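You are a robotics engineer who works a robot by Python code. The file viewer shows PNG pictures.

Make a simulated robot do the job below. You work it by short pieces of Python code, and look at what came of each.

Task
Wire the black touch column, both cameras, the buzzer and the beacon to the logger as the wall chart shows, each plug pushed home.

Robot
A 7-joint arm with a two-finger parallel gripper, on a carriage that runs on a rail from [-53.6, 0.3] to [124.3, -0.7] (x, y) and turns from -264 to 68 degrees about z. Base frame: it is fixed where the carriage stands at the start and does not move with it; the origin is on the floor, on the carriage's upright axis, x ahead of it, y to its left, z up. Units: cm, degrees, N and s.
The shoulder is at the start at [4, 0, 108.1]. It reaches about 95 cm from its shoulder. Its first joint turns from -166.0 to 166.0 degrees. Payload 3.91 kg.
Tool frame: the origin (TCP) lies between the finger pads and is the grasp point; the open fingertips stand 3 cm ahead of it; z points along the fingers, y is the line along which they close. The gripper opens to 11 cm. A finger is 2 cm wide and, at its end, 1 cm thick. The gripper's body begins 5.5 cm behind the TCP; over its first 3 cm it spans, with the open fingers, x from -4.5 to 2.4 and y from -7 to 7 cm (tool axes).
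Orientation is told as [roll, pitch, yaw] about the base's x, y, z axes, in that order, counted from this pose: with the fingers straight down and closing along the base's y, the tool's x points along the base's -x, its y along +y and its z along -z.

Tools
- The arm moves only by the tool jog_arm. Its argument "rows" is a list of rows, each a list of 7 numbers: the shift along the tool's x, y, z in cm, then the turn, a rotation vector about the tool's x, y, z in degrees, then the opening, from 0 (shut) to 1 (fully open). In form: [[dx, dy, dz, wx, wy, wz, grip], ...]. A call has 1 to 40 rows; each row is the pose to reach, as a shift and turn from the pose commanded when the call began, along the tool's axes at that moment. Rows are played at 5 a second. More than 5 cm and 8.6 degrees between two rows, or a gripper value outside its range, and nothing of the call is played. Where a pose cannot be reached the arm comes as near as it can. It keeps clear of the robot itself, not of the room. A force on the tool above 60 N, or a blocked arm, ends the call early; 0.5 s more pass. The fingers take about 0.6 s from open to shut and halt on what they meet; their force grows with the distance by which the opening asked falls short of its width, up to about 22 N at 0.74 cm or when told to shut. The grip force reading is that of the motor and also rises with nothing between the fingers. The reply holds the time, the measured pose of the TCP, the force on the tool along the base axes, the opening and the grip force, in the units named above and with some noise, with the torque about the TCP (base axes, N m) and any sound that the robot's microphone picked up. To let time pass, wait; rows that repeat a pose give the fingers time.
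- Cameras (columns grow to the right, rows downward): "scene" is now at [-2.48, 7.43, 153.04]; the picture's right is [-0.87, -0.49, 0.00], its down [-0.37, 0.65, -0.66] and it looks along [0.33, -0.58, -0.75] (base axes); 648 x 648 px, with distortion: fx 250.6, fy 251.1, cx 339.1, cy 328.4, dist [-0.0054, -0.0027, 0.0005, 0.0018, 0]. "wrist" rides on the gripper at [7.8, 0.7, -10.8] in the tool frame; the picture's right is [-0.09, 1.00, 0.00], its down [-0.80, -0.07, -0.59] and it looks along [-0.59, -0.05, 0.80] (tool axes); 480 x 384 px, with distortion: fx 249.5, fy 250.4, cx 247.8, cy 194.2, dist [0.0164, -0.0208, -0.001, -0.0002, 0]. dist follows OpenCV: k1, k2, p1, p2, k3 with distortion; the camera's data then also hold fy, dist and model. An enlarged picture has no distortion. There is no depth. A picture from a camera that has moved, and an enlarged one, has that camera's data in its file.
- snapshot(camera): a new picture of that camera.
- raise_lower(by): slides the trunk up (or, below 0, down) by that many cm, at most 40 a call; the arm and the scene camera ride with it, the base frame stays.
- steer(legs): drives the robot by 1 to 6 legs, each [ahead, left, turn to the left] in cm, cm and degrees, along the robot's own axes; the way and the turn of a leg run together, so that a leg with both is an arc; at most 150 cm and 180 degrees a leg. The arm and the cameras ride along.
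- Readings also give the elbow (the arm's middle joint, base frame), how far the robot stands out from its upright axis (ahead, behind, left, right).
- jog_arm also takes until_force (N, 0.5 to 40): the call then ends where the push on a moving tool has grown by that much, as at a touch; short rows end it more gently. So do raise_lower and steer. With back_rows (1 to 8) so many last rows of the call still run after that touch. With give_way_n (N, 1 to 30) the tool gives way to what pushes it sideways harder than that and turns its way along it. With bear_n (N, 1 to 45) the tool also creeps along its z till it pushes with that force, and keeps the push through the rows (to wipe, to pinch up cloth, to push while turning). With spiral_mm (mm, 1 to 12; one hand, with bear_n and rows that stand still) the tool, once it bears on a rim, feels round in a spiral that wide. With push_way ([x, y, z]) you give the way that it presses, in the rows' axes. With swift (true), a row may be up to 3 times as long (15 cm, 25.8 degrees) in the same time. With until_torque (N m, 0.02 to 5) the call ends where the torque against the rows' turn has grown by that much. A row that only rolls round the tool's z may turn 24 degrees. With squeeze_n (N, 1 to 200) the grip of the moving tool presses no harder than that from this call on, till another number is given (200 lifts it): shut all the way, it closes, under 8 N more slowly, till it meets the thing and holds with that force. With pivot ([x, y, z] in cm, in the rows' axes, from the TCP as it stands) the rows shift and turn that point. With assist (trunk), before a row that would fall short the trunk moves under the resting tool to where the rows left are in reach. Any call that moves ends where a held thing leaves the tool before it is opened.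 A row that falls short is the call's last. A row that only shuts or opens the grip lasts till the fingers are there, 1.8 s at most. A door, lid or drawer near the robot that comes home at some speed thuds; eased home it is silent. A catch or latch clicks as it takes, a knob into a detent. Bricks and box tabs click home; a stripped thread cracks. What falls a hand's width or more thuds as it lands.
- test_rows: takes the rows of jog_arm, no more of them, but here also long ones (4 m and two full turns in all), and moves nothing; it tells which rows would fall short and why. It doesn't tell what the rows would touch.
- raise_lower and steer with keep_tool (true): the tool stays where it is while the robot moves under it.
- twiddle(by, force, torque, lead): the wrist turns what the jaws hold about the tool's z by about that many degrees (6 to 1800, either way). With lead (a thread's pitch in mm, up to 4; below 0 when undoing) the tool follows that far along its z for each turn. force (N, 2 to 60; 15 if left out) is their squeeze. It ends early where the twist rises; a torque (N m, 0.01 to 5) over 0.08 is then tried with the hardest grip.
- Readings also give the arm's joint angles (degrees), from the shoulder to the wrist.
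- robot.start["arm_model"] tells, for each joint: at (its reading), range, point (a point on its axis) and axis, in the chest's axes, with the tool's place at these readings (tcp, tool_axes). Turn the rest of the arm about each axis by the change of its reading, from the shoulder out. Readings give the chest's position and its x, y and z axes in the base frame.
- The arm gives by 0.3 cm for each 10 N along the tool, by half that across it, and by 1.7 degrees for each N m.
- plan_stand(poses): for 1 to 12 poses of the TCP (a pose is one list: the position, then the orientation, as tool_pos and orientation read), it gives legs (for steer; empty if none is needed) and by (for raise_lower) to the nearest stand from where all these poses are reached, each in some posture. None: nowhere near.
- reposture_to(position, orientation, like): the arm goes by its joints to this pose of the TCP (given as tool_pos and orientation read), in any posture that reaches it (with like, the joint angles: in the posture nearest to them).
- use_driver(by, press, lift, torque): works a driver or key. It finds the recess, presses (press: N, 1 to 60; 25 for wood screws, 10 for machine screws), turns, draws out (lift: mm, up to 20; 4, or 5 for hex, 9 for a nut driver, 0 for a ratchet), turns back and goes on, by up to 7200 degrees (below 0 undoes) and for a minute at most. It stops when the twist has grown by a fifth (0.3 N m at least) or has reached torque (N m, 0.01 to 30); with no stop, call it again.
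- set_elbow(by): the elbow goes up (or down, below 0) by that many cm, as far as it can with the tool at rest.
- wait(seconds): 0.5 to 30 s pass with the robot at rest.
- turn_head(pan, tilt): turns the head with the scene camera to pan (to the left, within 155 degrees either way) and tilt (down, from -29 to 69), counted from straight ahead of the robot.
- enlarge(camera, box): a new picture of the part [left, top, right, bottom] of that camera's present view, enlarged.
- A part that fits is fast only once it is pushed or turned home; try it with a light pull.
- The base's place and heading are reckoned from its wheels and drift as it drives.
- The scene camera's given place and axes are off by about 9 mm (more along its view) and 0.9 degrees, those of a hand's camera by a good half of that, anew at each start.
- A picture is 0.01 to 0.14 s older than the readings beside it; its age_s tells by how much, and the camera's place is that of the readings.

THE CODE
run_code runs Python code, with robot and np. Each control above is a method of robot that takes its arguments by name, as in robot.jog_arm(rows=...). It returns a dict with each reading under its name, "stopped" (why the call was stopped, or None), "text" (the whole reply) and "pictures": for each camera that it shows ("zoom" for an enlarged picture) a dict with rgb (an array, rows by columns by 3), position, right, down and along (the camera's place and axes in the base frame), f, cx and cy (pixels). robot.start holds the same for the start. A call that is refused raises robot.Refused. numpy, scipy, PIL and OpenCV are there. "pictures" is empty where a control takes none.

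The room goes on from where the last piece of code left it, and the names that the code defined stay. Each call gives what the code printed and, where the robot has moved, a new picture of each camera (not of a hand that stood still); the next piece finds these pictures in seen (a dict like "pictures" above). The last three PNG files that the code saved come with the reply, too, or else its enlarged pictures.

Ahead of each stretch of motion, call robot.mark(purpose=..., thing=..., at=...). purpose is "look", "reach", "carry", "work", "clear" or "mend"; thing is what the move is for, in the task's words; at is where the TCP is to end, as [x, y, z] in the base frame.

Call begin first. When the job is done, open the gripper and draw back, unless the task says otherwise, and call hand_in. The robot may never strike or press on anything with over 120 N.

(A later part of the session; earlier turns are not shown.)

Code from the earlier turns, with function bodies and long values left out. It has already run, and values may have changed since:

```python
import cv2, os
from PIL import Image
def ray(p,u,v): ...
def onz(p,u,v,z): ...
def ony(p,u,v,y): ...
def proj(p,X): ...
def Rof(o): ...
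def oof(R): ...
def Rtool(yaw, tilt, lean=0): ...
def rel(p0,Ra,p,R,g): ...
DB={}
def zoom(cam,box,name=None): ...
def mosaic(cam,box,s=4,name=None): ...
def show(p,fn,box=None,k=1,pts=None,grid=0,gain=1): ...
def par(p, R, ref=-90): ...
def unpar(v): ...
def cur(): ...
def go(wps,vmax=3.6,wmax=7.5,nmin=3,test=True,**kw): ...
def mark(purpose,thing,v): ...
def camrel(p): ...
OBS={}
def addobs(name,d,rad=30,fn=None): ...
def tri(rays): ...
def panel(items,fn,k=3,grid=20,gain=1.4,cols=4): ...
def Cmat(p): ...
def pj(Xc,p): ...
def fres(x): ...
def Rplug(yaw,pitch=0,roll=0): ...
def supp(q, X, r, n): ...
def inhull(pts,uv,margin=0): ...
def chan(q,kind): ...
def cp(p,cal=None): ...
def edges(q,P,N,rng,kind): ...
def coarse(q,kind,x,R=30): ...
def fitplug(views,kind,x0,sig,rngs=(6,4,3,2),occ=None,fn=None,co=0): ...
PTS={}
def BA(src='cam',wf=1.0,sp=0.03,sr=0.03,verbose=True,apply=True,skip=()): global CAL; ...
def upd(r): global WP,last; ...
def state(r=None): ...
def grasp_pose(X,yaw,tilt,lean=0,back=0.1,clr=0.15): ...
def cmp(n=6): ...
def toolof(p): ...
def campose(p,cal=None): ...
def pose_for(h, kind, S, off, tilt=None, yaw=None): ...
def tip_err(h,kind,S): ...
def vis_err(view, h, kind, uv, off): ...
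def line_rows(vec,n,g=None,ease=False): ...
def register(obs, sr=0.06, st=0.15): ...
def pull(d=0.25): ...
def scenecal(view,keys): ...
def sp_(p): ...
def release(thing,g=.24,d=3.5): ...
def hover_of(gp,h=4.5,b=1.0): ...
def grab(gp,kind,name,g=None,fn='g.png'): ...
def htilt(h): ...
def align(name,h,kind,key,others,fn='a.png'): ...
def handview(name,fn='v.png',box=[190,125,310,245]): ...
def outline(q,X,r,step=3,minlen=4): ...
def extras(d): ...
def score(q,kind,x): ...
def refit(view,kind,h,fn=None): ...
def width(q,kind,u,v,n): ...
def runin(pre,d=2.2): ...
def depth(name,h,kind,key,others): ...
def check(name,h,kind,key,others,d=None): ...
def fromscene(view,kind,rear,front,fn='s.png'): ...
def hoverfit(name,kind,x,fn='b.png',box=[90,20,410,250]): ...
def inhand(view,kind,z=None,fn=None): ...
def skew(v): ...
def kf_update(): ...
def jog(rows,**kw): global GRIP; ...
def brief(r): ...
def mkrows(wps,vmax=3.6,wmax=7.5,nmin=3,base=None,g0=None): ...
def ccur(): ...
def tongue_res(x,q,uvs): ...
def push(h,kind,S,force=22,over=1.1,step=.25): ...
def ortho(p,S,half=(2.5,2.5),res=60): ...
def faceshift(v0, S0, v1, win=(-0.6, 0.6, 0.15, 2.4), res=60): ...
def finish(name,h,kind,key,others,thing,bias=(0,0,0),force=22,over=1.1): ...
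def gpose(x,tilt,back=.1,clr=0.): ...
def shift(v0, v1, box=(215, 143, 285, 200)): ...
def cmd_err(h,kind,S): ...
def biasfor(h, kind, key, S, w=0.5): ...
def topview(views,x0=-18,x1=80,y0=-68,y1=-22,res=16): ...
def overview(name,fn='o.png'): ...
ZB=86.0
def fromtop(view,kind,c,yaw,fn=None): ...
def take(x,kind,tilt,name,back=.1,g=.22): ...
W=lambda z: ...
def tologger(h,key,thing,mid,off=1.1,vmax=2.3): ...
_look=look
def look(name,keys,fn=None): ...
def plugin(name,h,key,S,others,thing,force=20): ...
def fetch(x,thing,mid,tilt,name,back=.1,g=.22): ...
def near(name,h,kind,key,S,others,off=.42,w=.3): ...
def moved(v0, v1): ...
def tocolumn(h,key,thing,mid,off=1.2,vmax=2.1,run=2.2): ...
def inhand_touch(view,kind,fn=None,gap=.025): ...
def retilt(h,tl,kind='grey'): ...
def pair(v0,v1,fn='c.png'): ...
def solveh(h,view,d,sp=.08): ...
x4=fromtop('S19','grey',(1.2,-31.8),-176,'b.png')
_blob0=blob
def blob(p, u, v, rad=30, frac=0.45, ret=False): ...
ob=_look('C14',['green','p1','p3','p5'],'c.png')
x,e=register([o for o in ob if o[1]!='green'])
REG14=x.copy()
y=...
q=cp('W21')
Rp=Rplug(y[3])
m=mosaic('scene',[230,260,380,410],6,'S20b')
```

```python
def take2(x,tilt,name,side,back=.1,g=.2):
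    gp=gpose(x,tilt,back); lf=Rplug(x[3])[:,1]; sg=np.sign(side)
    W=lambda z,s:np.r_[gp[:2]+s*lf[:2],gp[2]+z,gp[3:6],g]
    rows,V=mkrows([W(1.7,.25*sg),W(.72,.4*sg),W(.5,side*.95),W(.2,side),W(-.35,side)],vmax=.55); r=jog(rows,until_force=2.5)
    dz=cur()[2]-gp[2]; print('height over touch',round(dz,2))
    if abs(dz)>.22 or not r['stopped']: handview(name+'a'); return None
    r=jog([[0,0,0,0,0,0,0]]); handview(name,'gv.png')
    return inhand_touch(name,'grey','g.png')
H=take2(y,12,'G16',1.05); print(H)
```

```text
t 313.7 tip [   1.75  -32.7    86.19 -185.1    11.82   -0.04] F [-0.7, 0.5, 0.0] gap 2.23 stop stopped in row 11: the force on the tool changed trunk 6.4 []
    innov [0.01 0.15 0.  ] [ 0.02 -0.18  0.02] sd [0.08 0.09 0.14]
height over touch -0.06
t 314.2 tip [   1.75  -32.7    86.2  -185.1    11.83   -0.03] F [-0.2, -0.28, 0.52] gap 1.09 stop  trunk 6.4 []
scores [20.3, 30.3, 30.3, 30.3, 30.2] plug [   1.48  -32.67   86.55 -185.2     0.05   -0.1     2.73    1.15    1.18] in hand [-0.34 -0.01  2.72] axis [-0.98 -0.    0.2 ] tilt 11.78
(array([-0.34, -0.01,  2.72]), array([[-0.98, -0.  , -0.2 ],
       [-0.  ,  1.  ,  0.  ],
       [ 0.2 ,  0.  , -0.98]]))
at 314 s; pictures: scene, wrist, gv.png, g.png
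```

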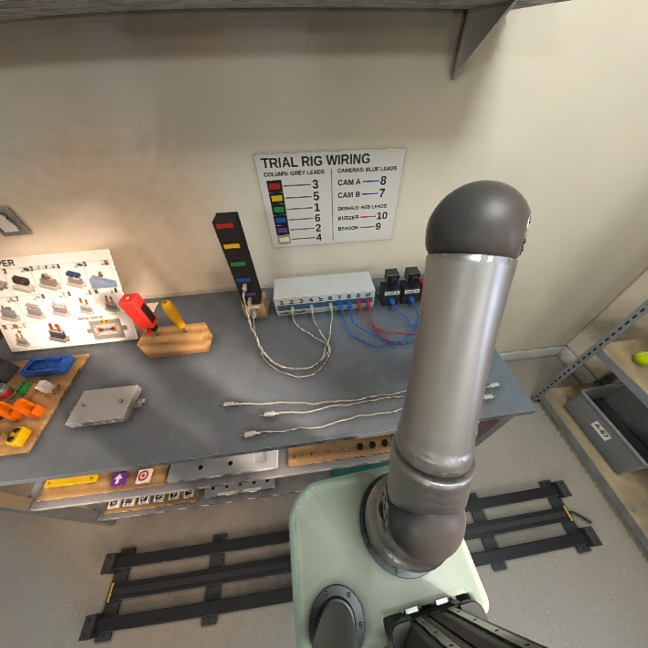

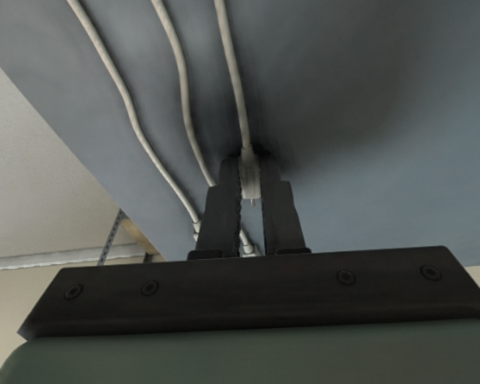

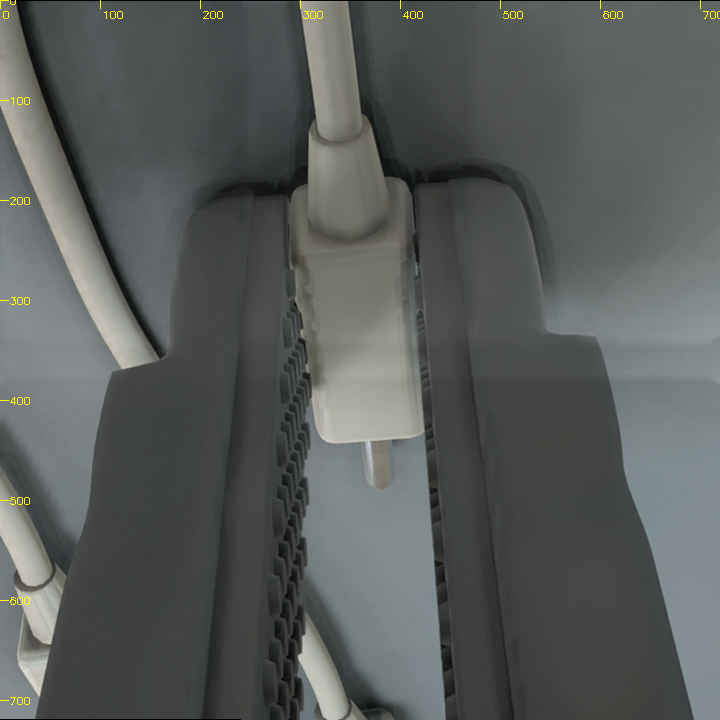

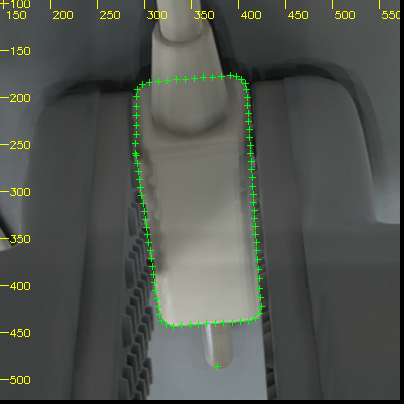

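```python
q=cp(WP); t,R=state()
def ray_(q,u,v):
    P=onz(q,u,v,0.) ; d=P-q['position']; d/=np.linalg.norm(d); return d if d@q['along']>0 else -d
for uv in [(62,268),(442,246),(20,335),(479,290)]:
    o=R.T@(q['position']-t); d=R.T@ray_(q,*uv); P=o+d*(-5.5-o[2])/d[2]; print(uv,'z=-5.5',P,end=' ')
    for xx in (1.5,2.4): print('x=',xx,o+d*(xx-o[0])/d[0],end=' ')
    print()
# column edges
q=cp('C14m'); show(DB['C14m'],'a.png',grid=100,gain=1.5,k=.8)
print([k for k in DB if DB[k].get('cam')=='scene'])
show(DB['S16'],'b.png',[0,250,420,620],2.2,grid=50)
```

```text
(62, 268) z=-5.5 [ 2.22 -5.52 -5.5 ] x= 1.5 [ 1.5  -6.28 -4.91] x= 2.4 [ 2.4  -5.32 -5.65] 
(442, 246) z=-5.5 [ 2.2   5.46 -5.5 ] x= 1.5 [ 1.5   6.07 -4.92] x= 2.4 [ 2.4   5.3  -5.66] 
(20, 335) z=-5.5 [-1.82 -9.59 -5.5 ] x= 1.5 [ 1.5  -6.15 -7.1 ] x= 2.4 [ 2.4  -5.22 -7.54] 
(479, 290) z=-5.5 [-0.15  7.55 -5.5 ] x= 1.5 [ 1.5   6.12 -6.46] x= 2.4 [ 2.4   5.33 -6.99] 
['s1a', 's1b', 'S1', 'S2', 'S3', 'S4', 'S5', 'S6', 'S7', 'S8', 'S9', 'S10', 'S11', 'S12', 'S13', 'S14', 'S15', 'S15b', 'S16', 'S17', 'S18', 'S19', 'S20', 'S20b']
at 314 s; pictures: a.png, b.png
```

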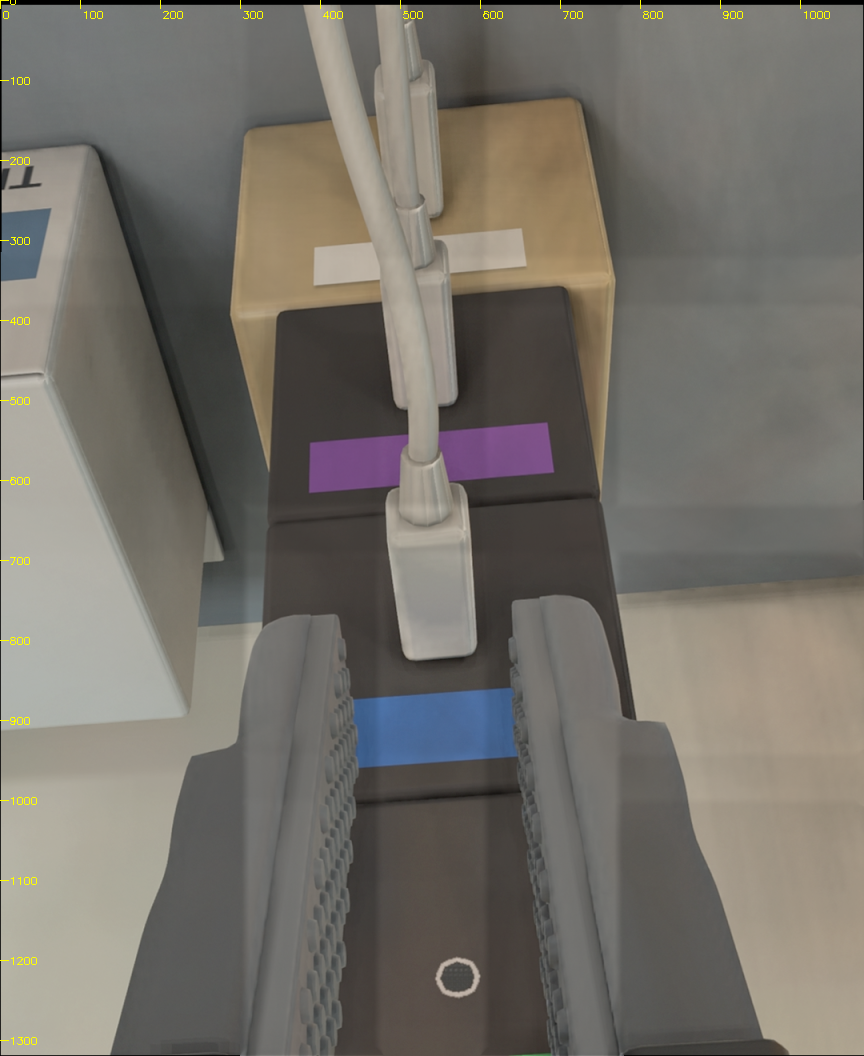

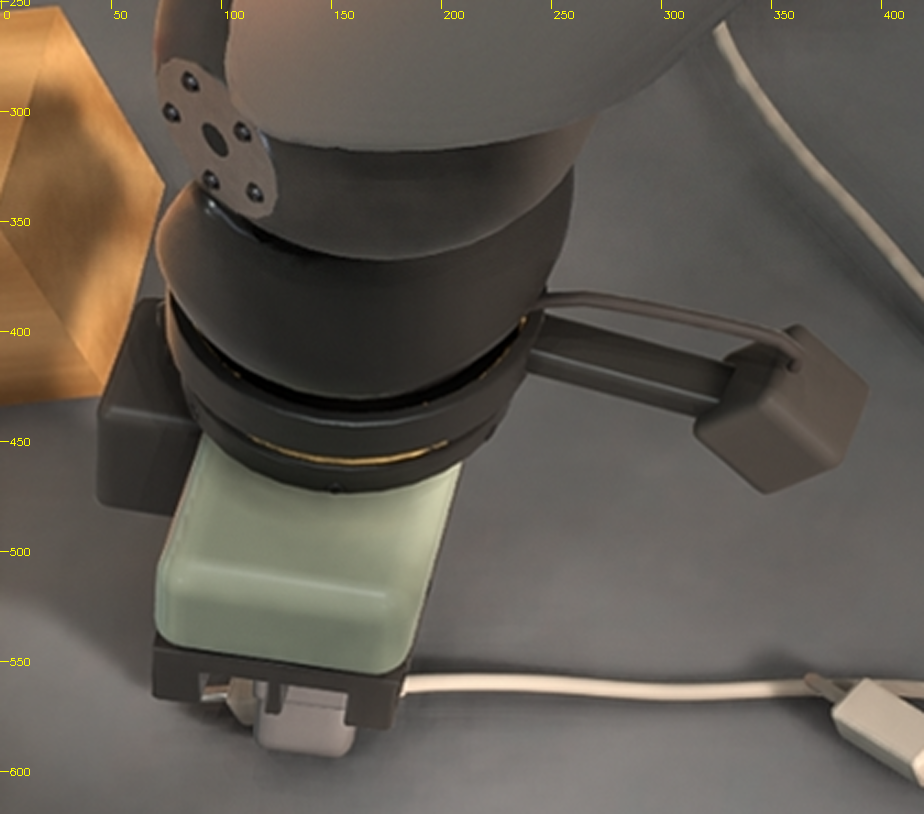

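```python
tologger(H,'p1','fourth grey lead to port 1',[[5.5,-44,95.5,-162],[26,-54,98.5,-112],[50.5,-57.5,95,-93]],vmax=2.2)
handview('P15'); moved('G16','P15')
S=align('P15',H,'grey','p1',['p3','p5'])
```

```text
t 322.3 tip [ 53.45 -66.21  89.63 -90.42  12.16  -0.23] F [0.0, -0.5, 0.3] gap 1.09 stop  trunk 6.4 []
    innov [ 0.22 -0.25  0.02] [-0.37  0.24 -0.02] sd [0.08 0.09 0.11]
in-hand shift [(-1, 0.78), (2, 0.6)]
reg [-0.07 -0.02 -0.   -0.   -0.01 -0.  ] res [ 0.01  0.18 -0.15 -0.1   0.09 -0.07]
socket [ 53.28 -70.05  89.95] map [ 53.28 -70.05  89.95] err [-0.82  0.14  0.05]
at 322 s; pictures: scene, wrist, v.png, c.png, a.png
```

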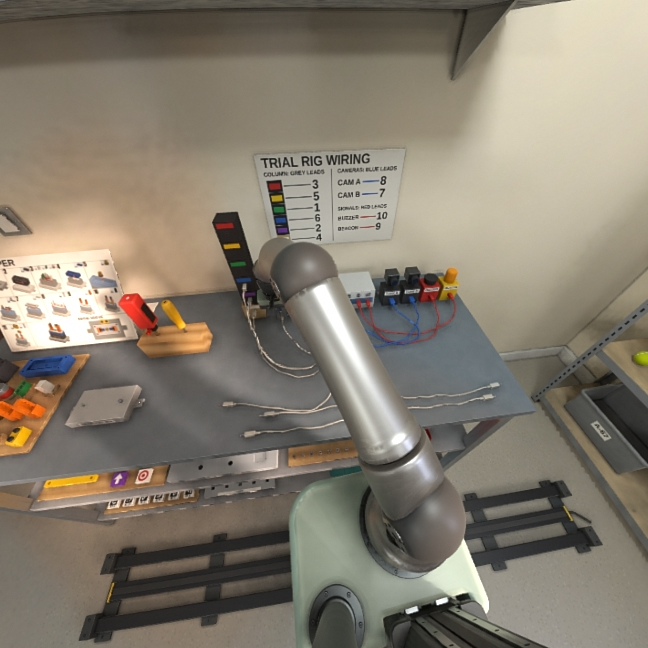

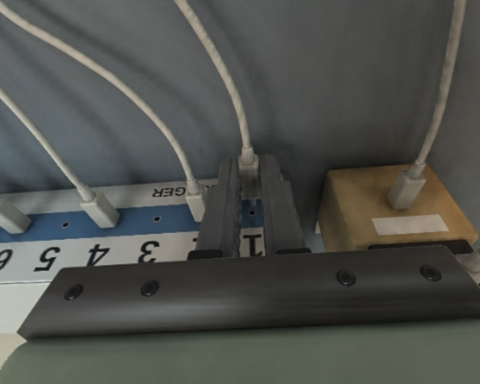

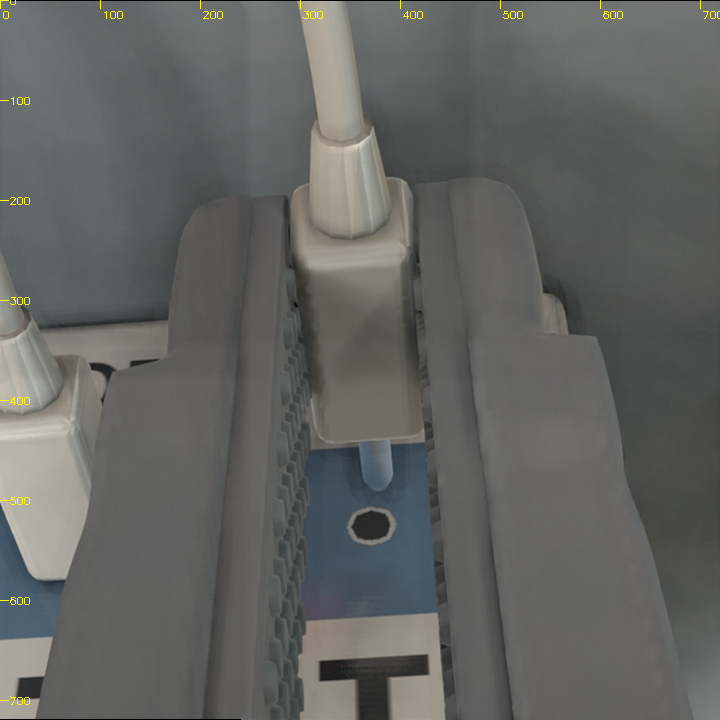

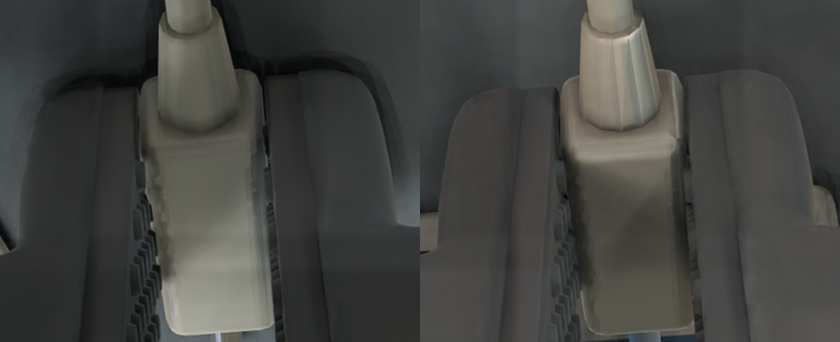

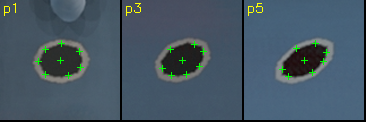

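```python
ok=plugin('R15',H,'p1',S,['p3','p5'],'fourth grey lead into port 1')
```

```text
seen [-0.82  0.14  0.05] cmd [-1.    0.03  0.02]
t 323.3 tip [ 53.25 -66.69  89.53 -90.39  11.54  -0.2 ] F [-0.2, 0.2, -0.8] gap 1.09 stop  trunk 6.4 []
    innov [ 0.04 -0.08 -0.06] [0.24 0.2  0.01] sd [0.07 0.08 0.09]
reg [-0.07 -0.01 -0.04  0.   -0.    0.  ] res 0.2 err [-0.34 -0.07 -0.12]
seen [-0.34 -0.07 -0.12] cmd [-0.4  -0.03 -0.05]
push from 0.4 corr [ 0.06 -0.    0.1   0.01  0.05  0.03]
t 326.2 tip [ 53.27 -68.58  89.61 -90.36  11.26  -0.06] F [-0.2, 3.3, 1.0] gap 1.09 stop stopped in row 12: the force on the tool changed trunk 6.4 ['heard: snap']
depth [ 1.45 -0.01 -0.04] res 0.1 marks 2
t 327.1 tip [ 53.27 -68.57  89.57 -90.38  12.16   0.37] F [1.01, -6.69, -0.87] gap 1.09 stop  trunk 6.4 []
depth [ 1.46 -0.02 -0.04] res 0.2 marks 2
HOME
at 327 s; pictures: scene, wrist, a.png, v.png
```

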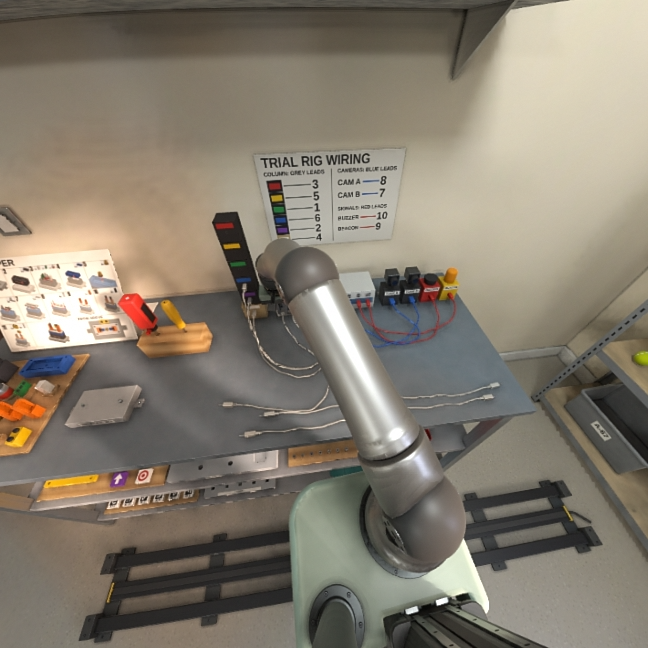

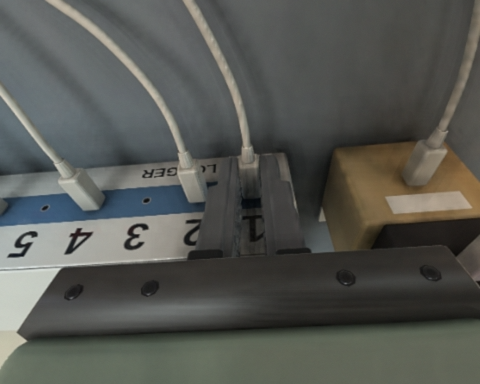

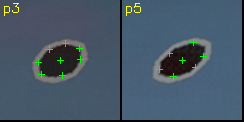

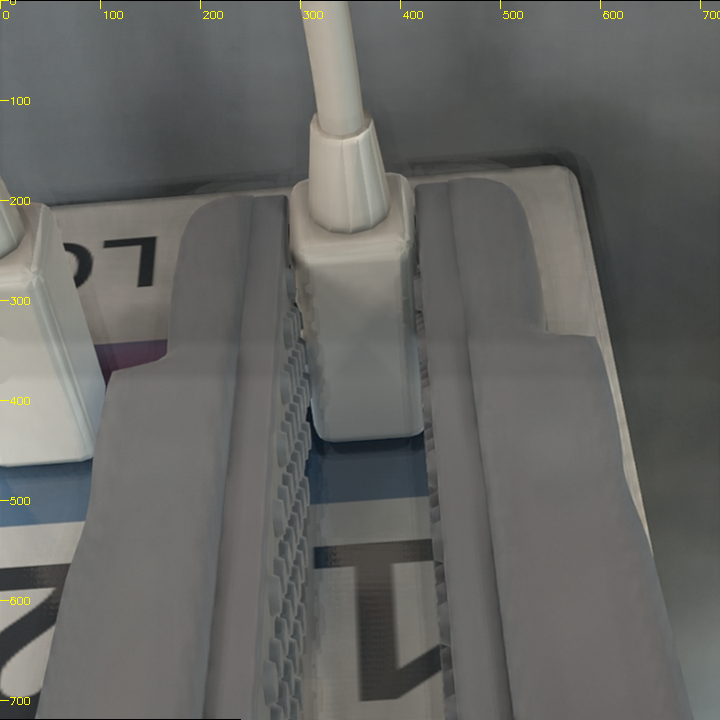

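```python
release('grey lead at port 1',g=.18)
overview('S21')
x5=fromtop('S21','grey',(-8.6,-31.3),-174,'c.png')
```

```text
t 328.9 tip [ 52.99 -67.49  92.78 -90.28  11.78  -0.05] F [-0.4, 0.2, 0.6] gap 2.01 stop  trunk 6.4 []
    innov [-0.27  0.04 -0.29] [0.   0.05 0.12] sd [0.08 0.14 0.08]
scene [  -8.41  -31.34   86.58 -174.5 ]
at 329 s; pictures: scene, wrist, o.png, c.png
```

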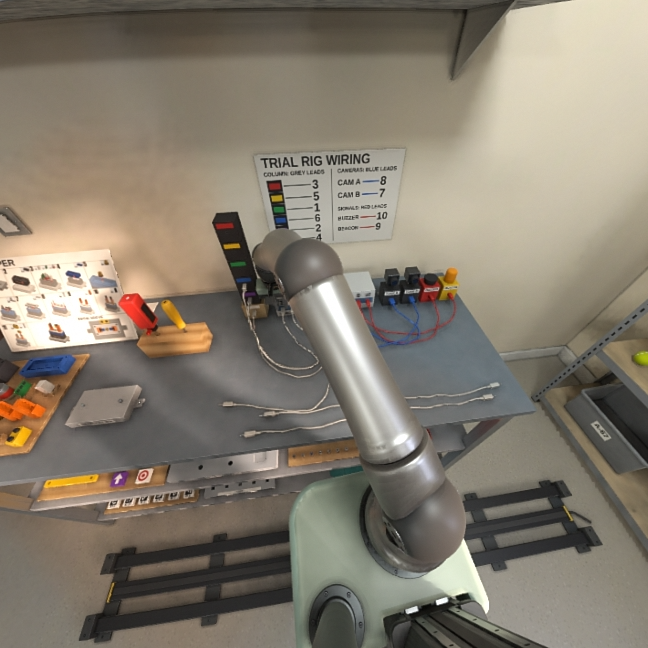

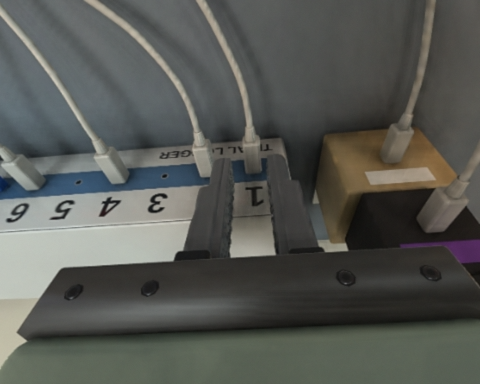

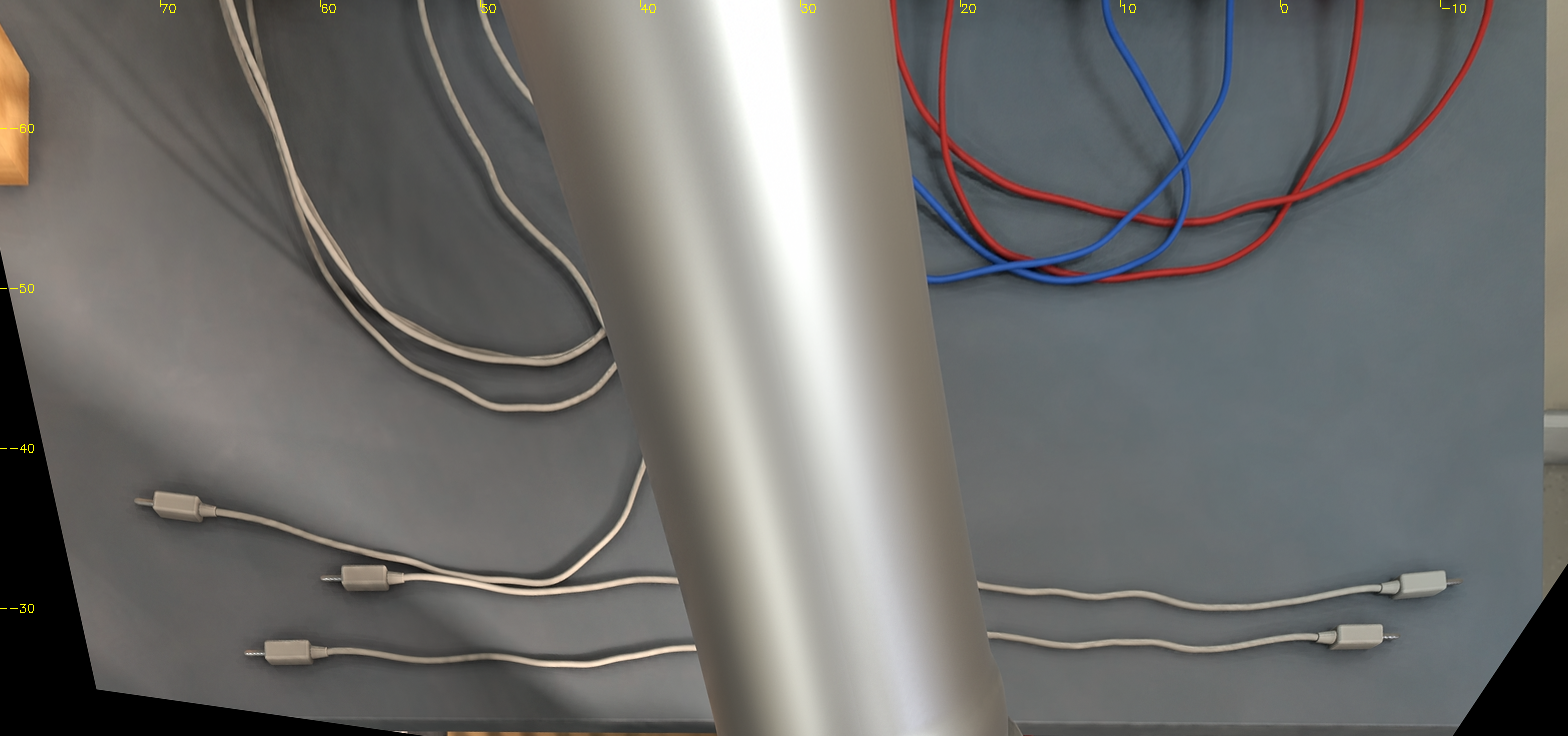

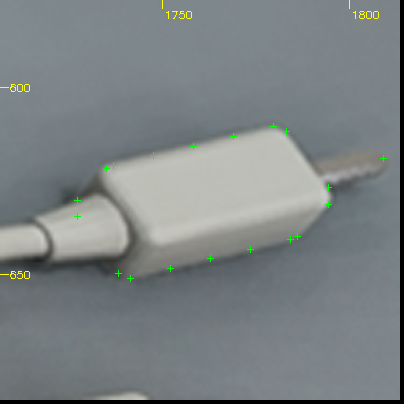

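```python
y=fetch(x5,'right plug of the fifth grey lead',[[50,-61,97,-96],[26,-48,99,-132],[-2,-33,94,-170]],12,'W22',back=.1,g=.2)
overview('S22')
```

```text
t 334.2 tip [  -7.51  -31.13   89.46 -174.71   11.97    0.01] F [0.3, -0.2, 0.7] gap 2.22 stop  trunk 6.4 []
    innov [ 0.11  0.13 -0.19] [-0.   -0.03 -0.21] sd [0.08 0.11 0.11]
hover [  -8.45  -31.37   86.66 -174.92    0.01   -0.04    2.71    1.19    1.17]
at 334 s; pictures: scene, wrist, a.png, b.png, o.png
```

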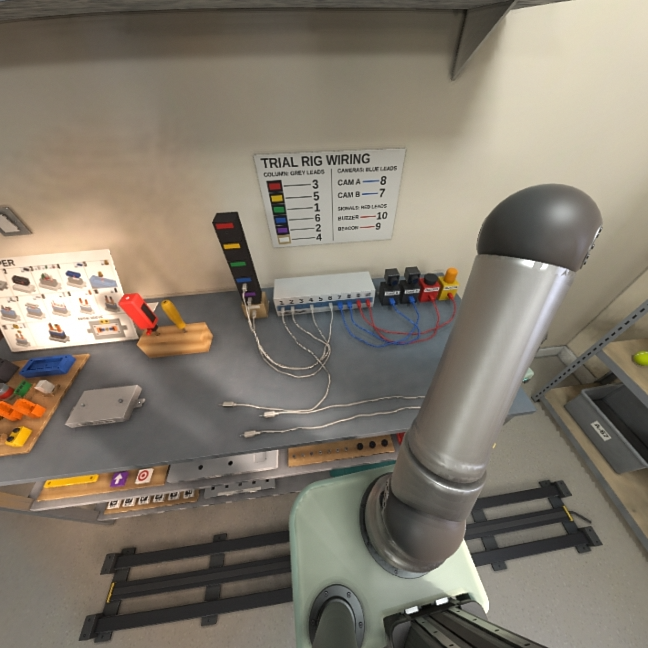

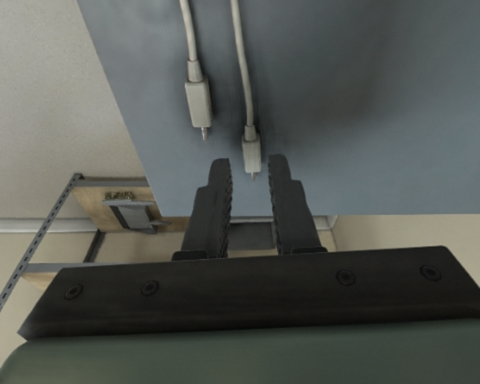

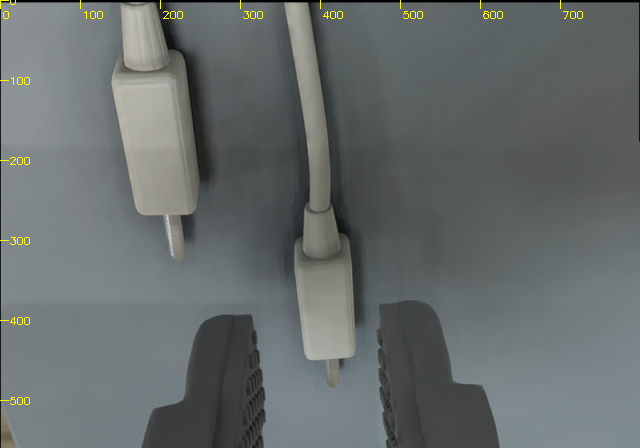

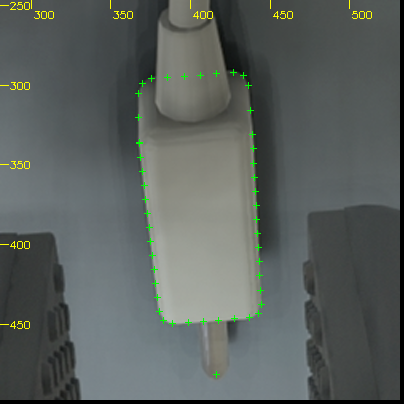

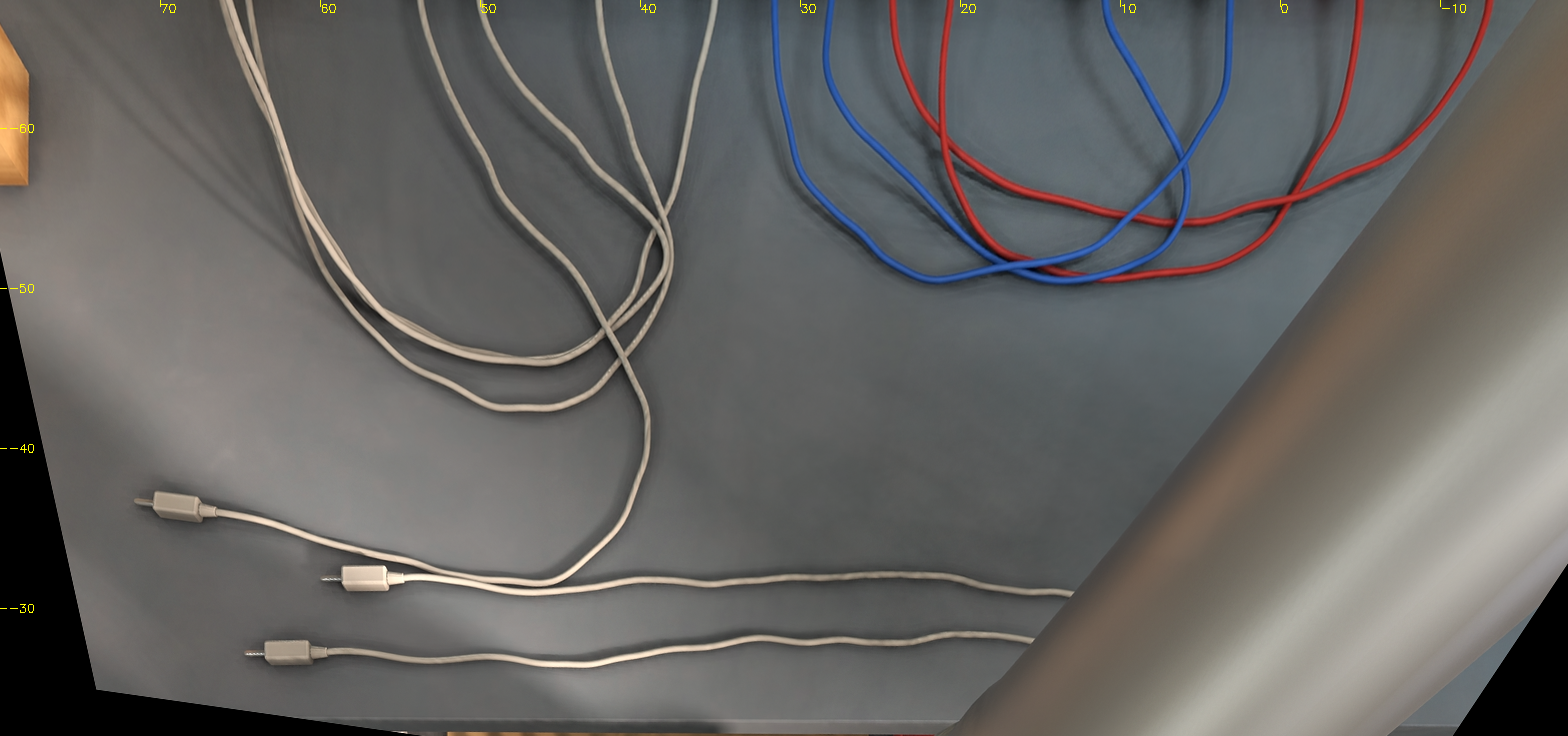

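```python
H=take(y,'grey',12,'G17',back=.1,g=.2); print(H)
```

```text
t 336.6 tip [  -8.34  -31.24   86.03 -174.72   11.97    0.  ] F [-0.3, -0.5, 1.1] gap 2.22 stop stopped in row 9: the force on the tool changed  trunk 6.4 []
    innov [0.01 0.12 0.  ] [ 0.   -0.03  0.2 ] sd [0.08 0.09 0.14]
height over touch -0.22
None
at 337 s; pictures: scene, wrist, v.png
```

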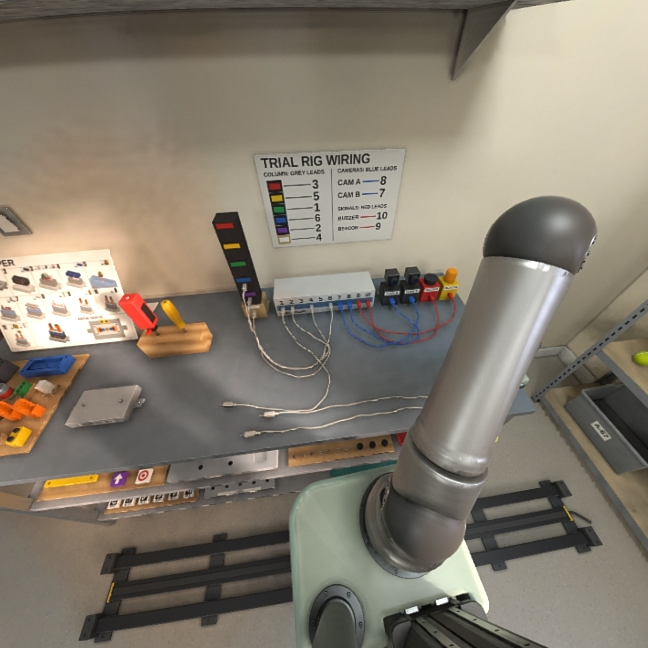

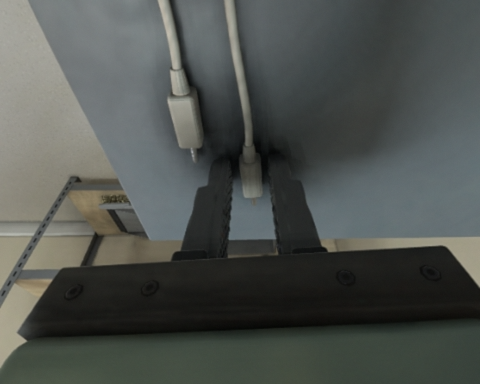

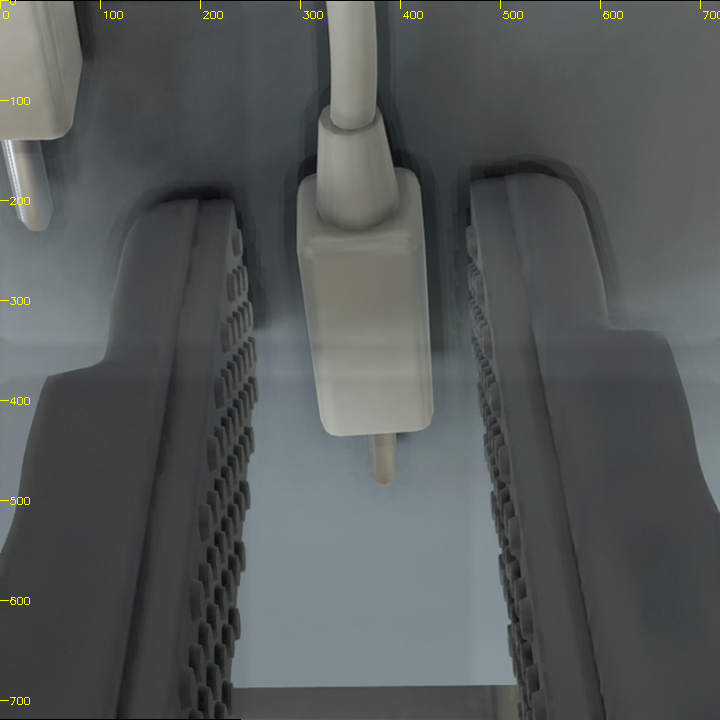

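```python
r=jog([[0,0,0,0,0,0,0]]); handview('G17','gv.png')
H=inhand_touch('G17','grey','g.png')
```

```text
t 337.2 tip [  -8.3   -31.35   86.21 -174.7    11.95   -0.02] F [0.07, 0.13, 0.3] gap 1.08 stop  trunk 6.4 []
scores [28.6, 28.6, 28.6, 28.6, 28.4] plug [  -8.48  -31.35   86.55 -174.99    0.08   -0.01    2.73    1.16    1.18] in hand [-0.25 -0.01  2.7 ] axis [-0.98 -0.01  0.21] tilt 11.87
at 337 s; pictures: scene, wrist, gv.png, g.png
```

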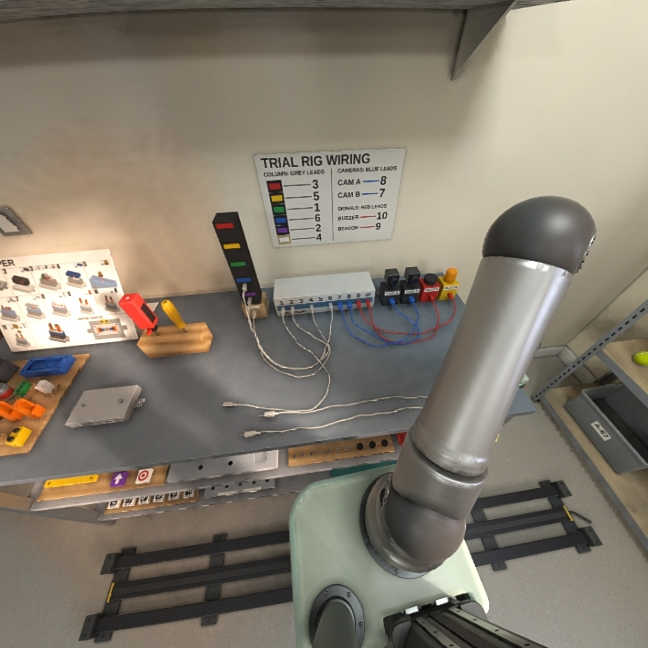

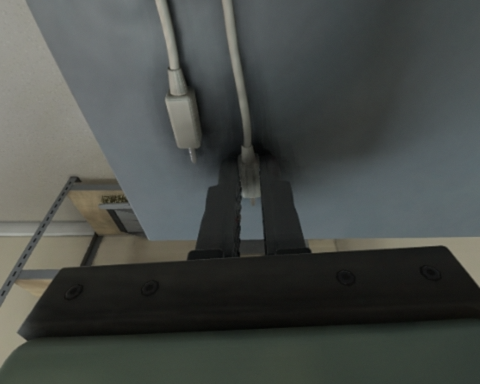

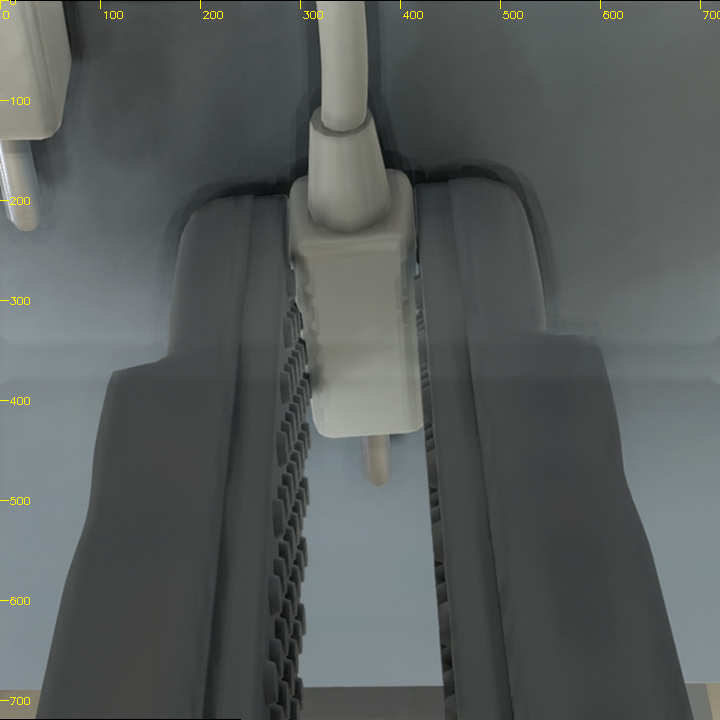

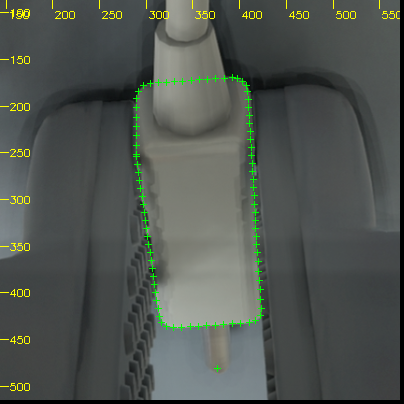

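```python
def tologger(h,key,thing,mid,off=1.1,vmax=2.2):
    c=ccur(); pre=pose_for(h,'grey',PTS[key],off); tl=pre[4]
    mark('carry',thing,pose_for(h,'grey',PTS[key],-1.4))
    return go([c+[.3,0,2,0,0,0]]+[list(w)+[tl,0] for w in mid]+[[pre[0],-61.8,90.7,-90.4,tl,0],runin(pre,1.6),pre],vmax=vmax,wmax=6.5)
tologger(H,'p5','fifth grey lead to port 5',[[-4.5,-43,95.5,-157],[16,-54,98.5,-112],[36.8,-58,95,-93]])
handview('P16'); moved('G17','P16')
S=align('P16',H,'grey','p5',['p3'])
```

```text
t 344.7 tip [ 39.34 -66.2   89.87 -90.68  11.91  -0.12] F [0.4, 0.4, 0.3] gap 1.08 stop  trunk 6.4 []
    innov [ 0.08 -0.25  0.27] [-0.04  0.12 -0.28] sd [0.08 0.09 0.11]
in-hand shift [(-1, 0.78), (1, 0.92)]
reg [-0.03  0.04  0.06 -0.    0.    0.  ] res [-0.16  0.11  0.13 -0.09]
socket [ 39.25 -70.03  89.89] map [ 39.24 -70.03  89.89] err [-0.89  0.03  0.33]
at 345 s; pictures: scene, wrist, v.png, c.png, a.png
```

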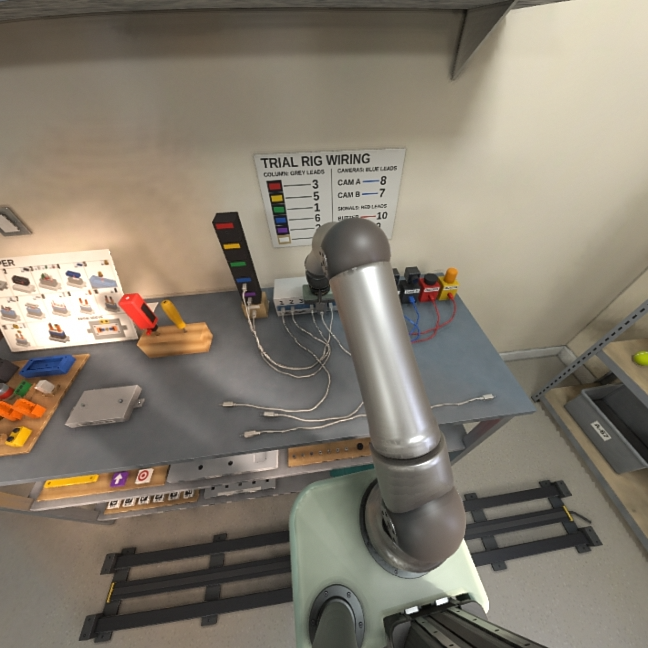

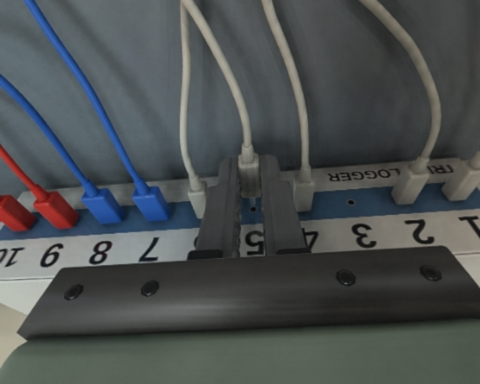

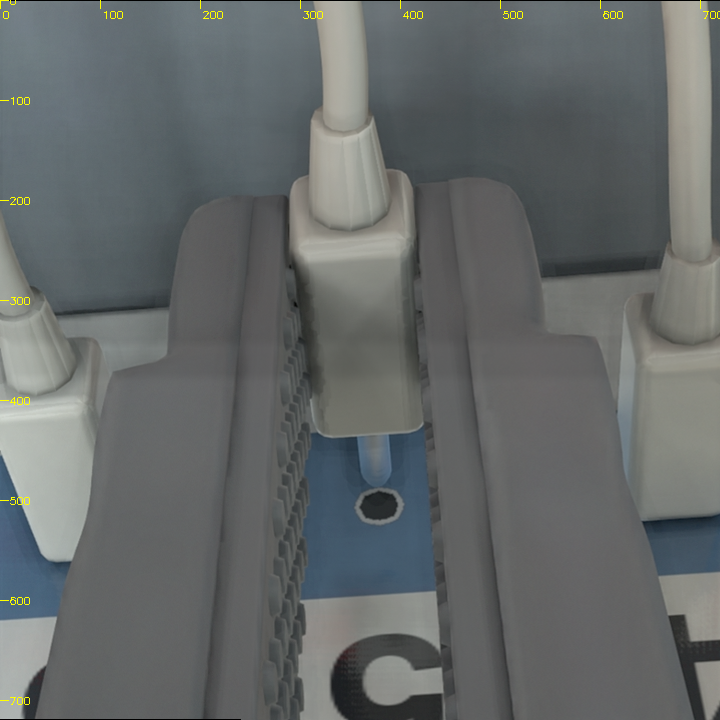

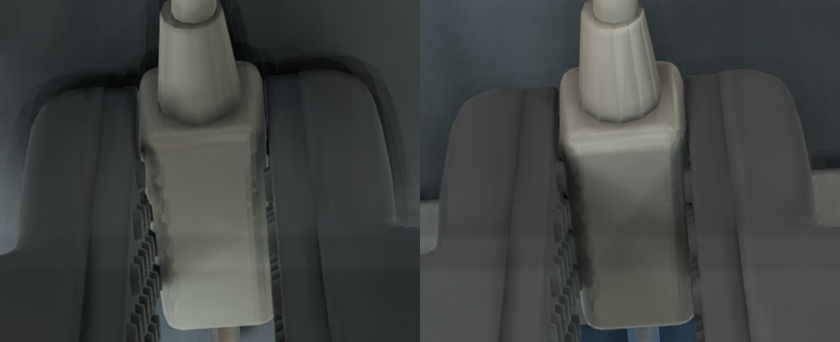

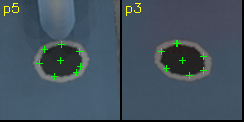

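```python
def plugin(name,h,key,S,others,thing,force=20,w=.5):
    mark('work',thing,pose_for(h,'grey',PTS[key],-1.4))
    S2=near(name+'n',h,'grey',key,S,others,w=w); e=tip_err(h,'grey',S2)
    if np.hypot(e[1],e[2])>.18: handview(name+'v'); print('OFF'); return False
    return finish(name,h,'grey',key,others,thing,bias=biasfor(h,'grey',key,S2,.7),force=force)
ok=plugin('R16',H,'p5',S,['p3'],'fifth grey lead into port 5',w=.55)
```

```text
seen [-0.89  0.03  0.33] cmd [-0.97 -0.03  0.16]
t 346.0 tip [ 39.21 -66.55  89.46 -90.22  11.79  -0.17] F [0.0, 0.5, -0.3] gap 1.08 stop  trunk 6.4 []
    innov [-0.02  0.07 -0.05] [0.08 0.17 0.18] sd [0.07 0.08 0.09]
reg [ 0.04  0.    0.02 -0.   -0.    0.  ] res 0.0 err [-0.5  -0.01 -0.13]
seen [-0.5  -0.01 -0.13] cmd [-0.45 -0.02 -0.12]
push from 0.45 corr [ 0.01 -0.    0.13 -0.03  0.01  0.03]
t 349.2 tip [ 39.4  -68.38  89.61 -90.15  11.28   0.17] F [0.5, 3.0, -1.0] gap 1.08 stop stopped in row 12: the force on the tool changed trunk 6.4 ['heard: snap']
depth [ 1.42 -0.01 -0.03] res 0.1 marks 1
t 350.0 tip [ 39.39 -68.37  89.58 -90.03  11.75   0.22] F [1.42, -2.44, -3.43] gap 1.08 stop  trunk 6.4 []
depth [ 1.42 -0.01 -0.03] res 0.1 marks 1
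HOME
at 350 s; pictures: scene, wrist, a.png, v.png
```

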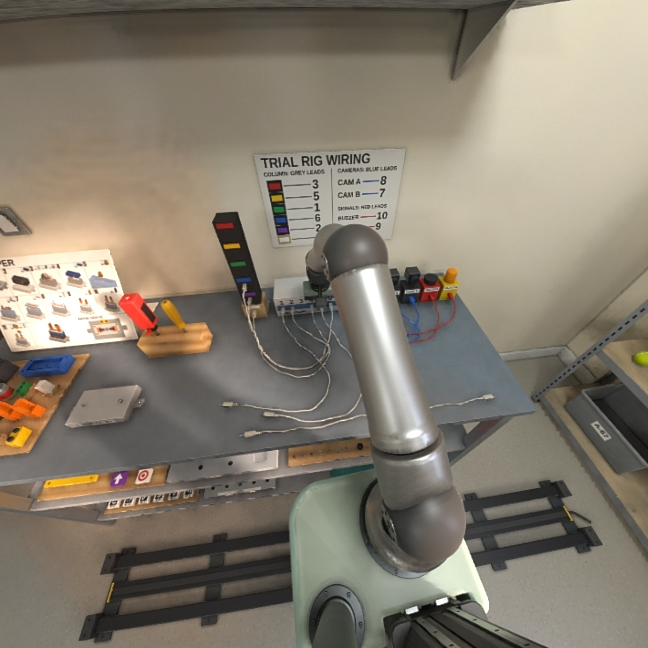

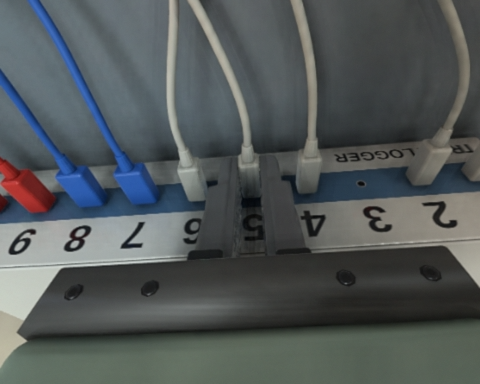

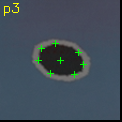

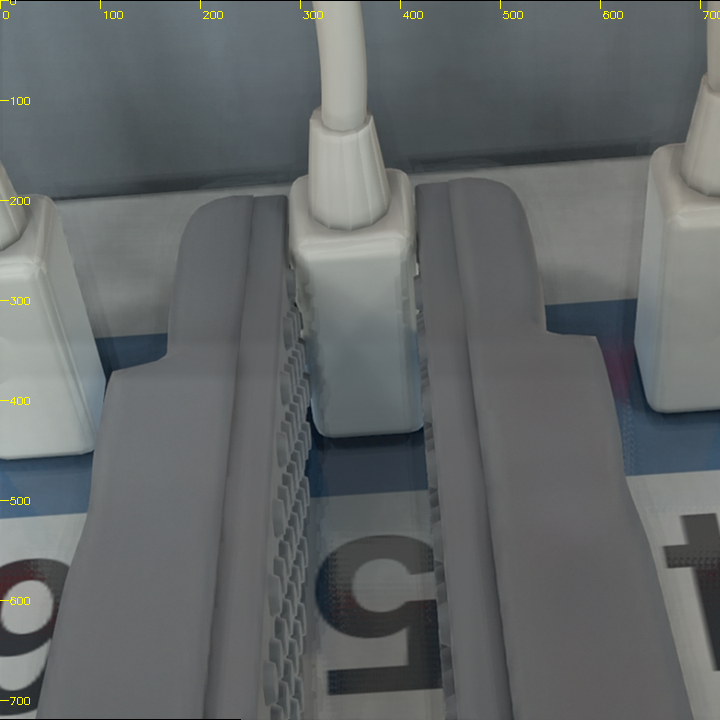

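```python
release('grey lead at port 5',g=.18)
ob=_look('L5',['p3'],'c.png'); xr,e=register(ob); print(xr,e)
mosaic('wrist',[0,140,480,260],4,'L5m')
A=ortho(DB['L5m'],PTS['p5']-xr[:3]+[2,0,0],(16,4),40)[::-1,::-1]; B=ortho(DB['C14m'],PTS['purple']-REG14[:3]+[0,0,2],(4,10),40)[::-1,::-1]
Image.fromarray(A).save('a.png'); Image.fromarray(B).save('b.png')
overview('S23')
x6=fromtop('S23','grey',(-4.5,-28.1),-180)
```

```text
t 351.9 tip [ 39.37 -67.8   93.28 -90.12  11.77   0.16] F [0.2, -0.3, -0.4] gap 2.0 stop  trunk 6.4 []
    innov [ 0.11 -0.47  0.25] [ 0.1  -0.16  0.28] sd [0.08 0.14 0.08]
[-0.03  0.01 -0.02  0.    0.   -0.  ] [-0.02 -0.02]
scene [  -4.5   -28.1    86.58 -178.9 ]
at 352 s; pictures: scene, wrist, a.png, b.png, o.png
```

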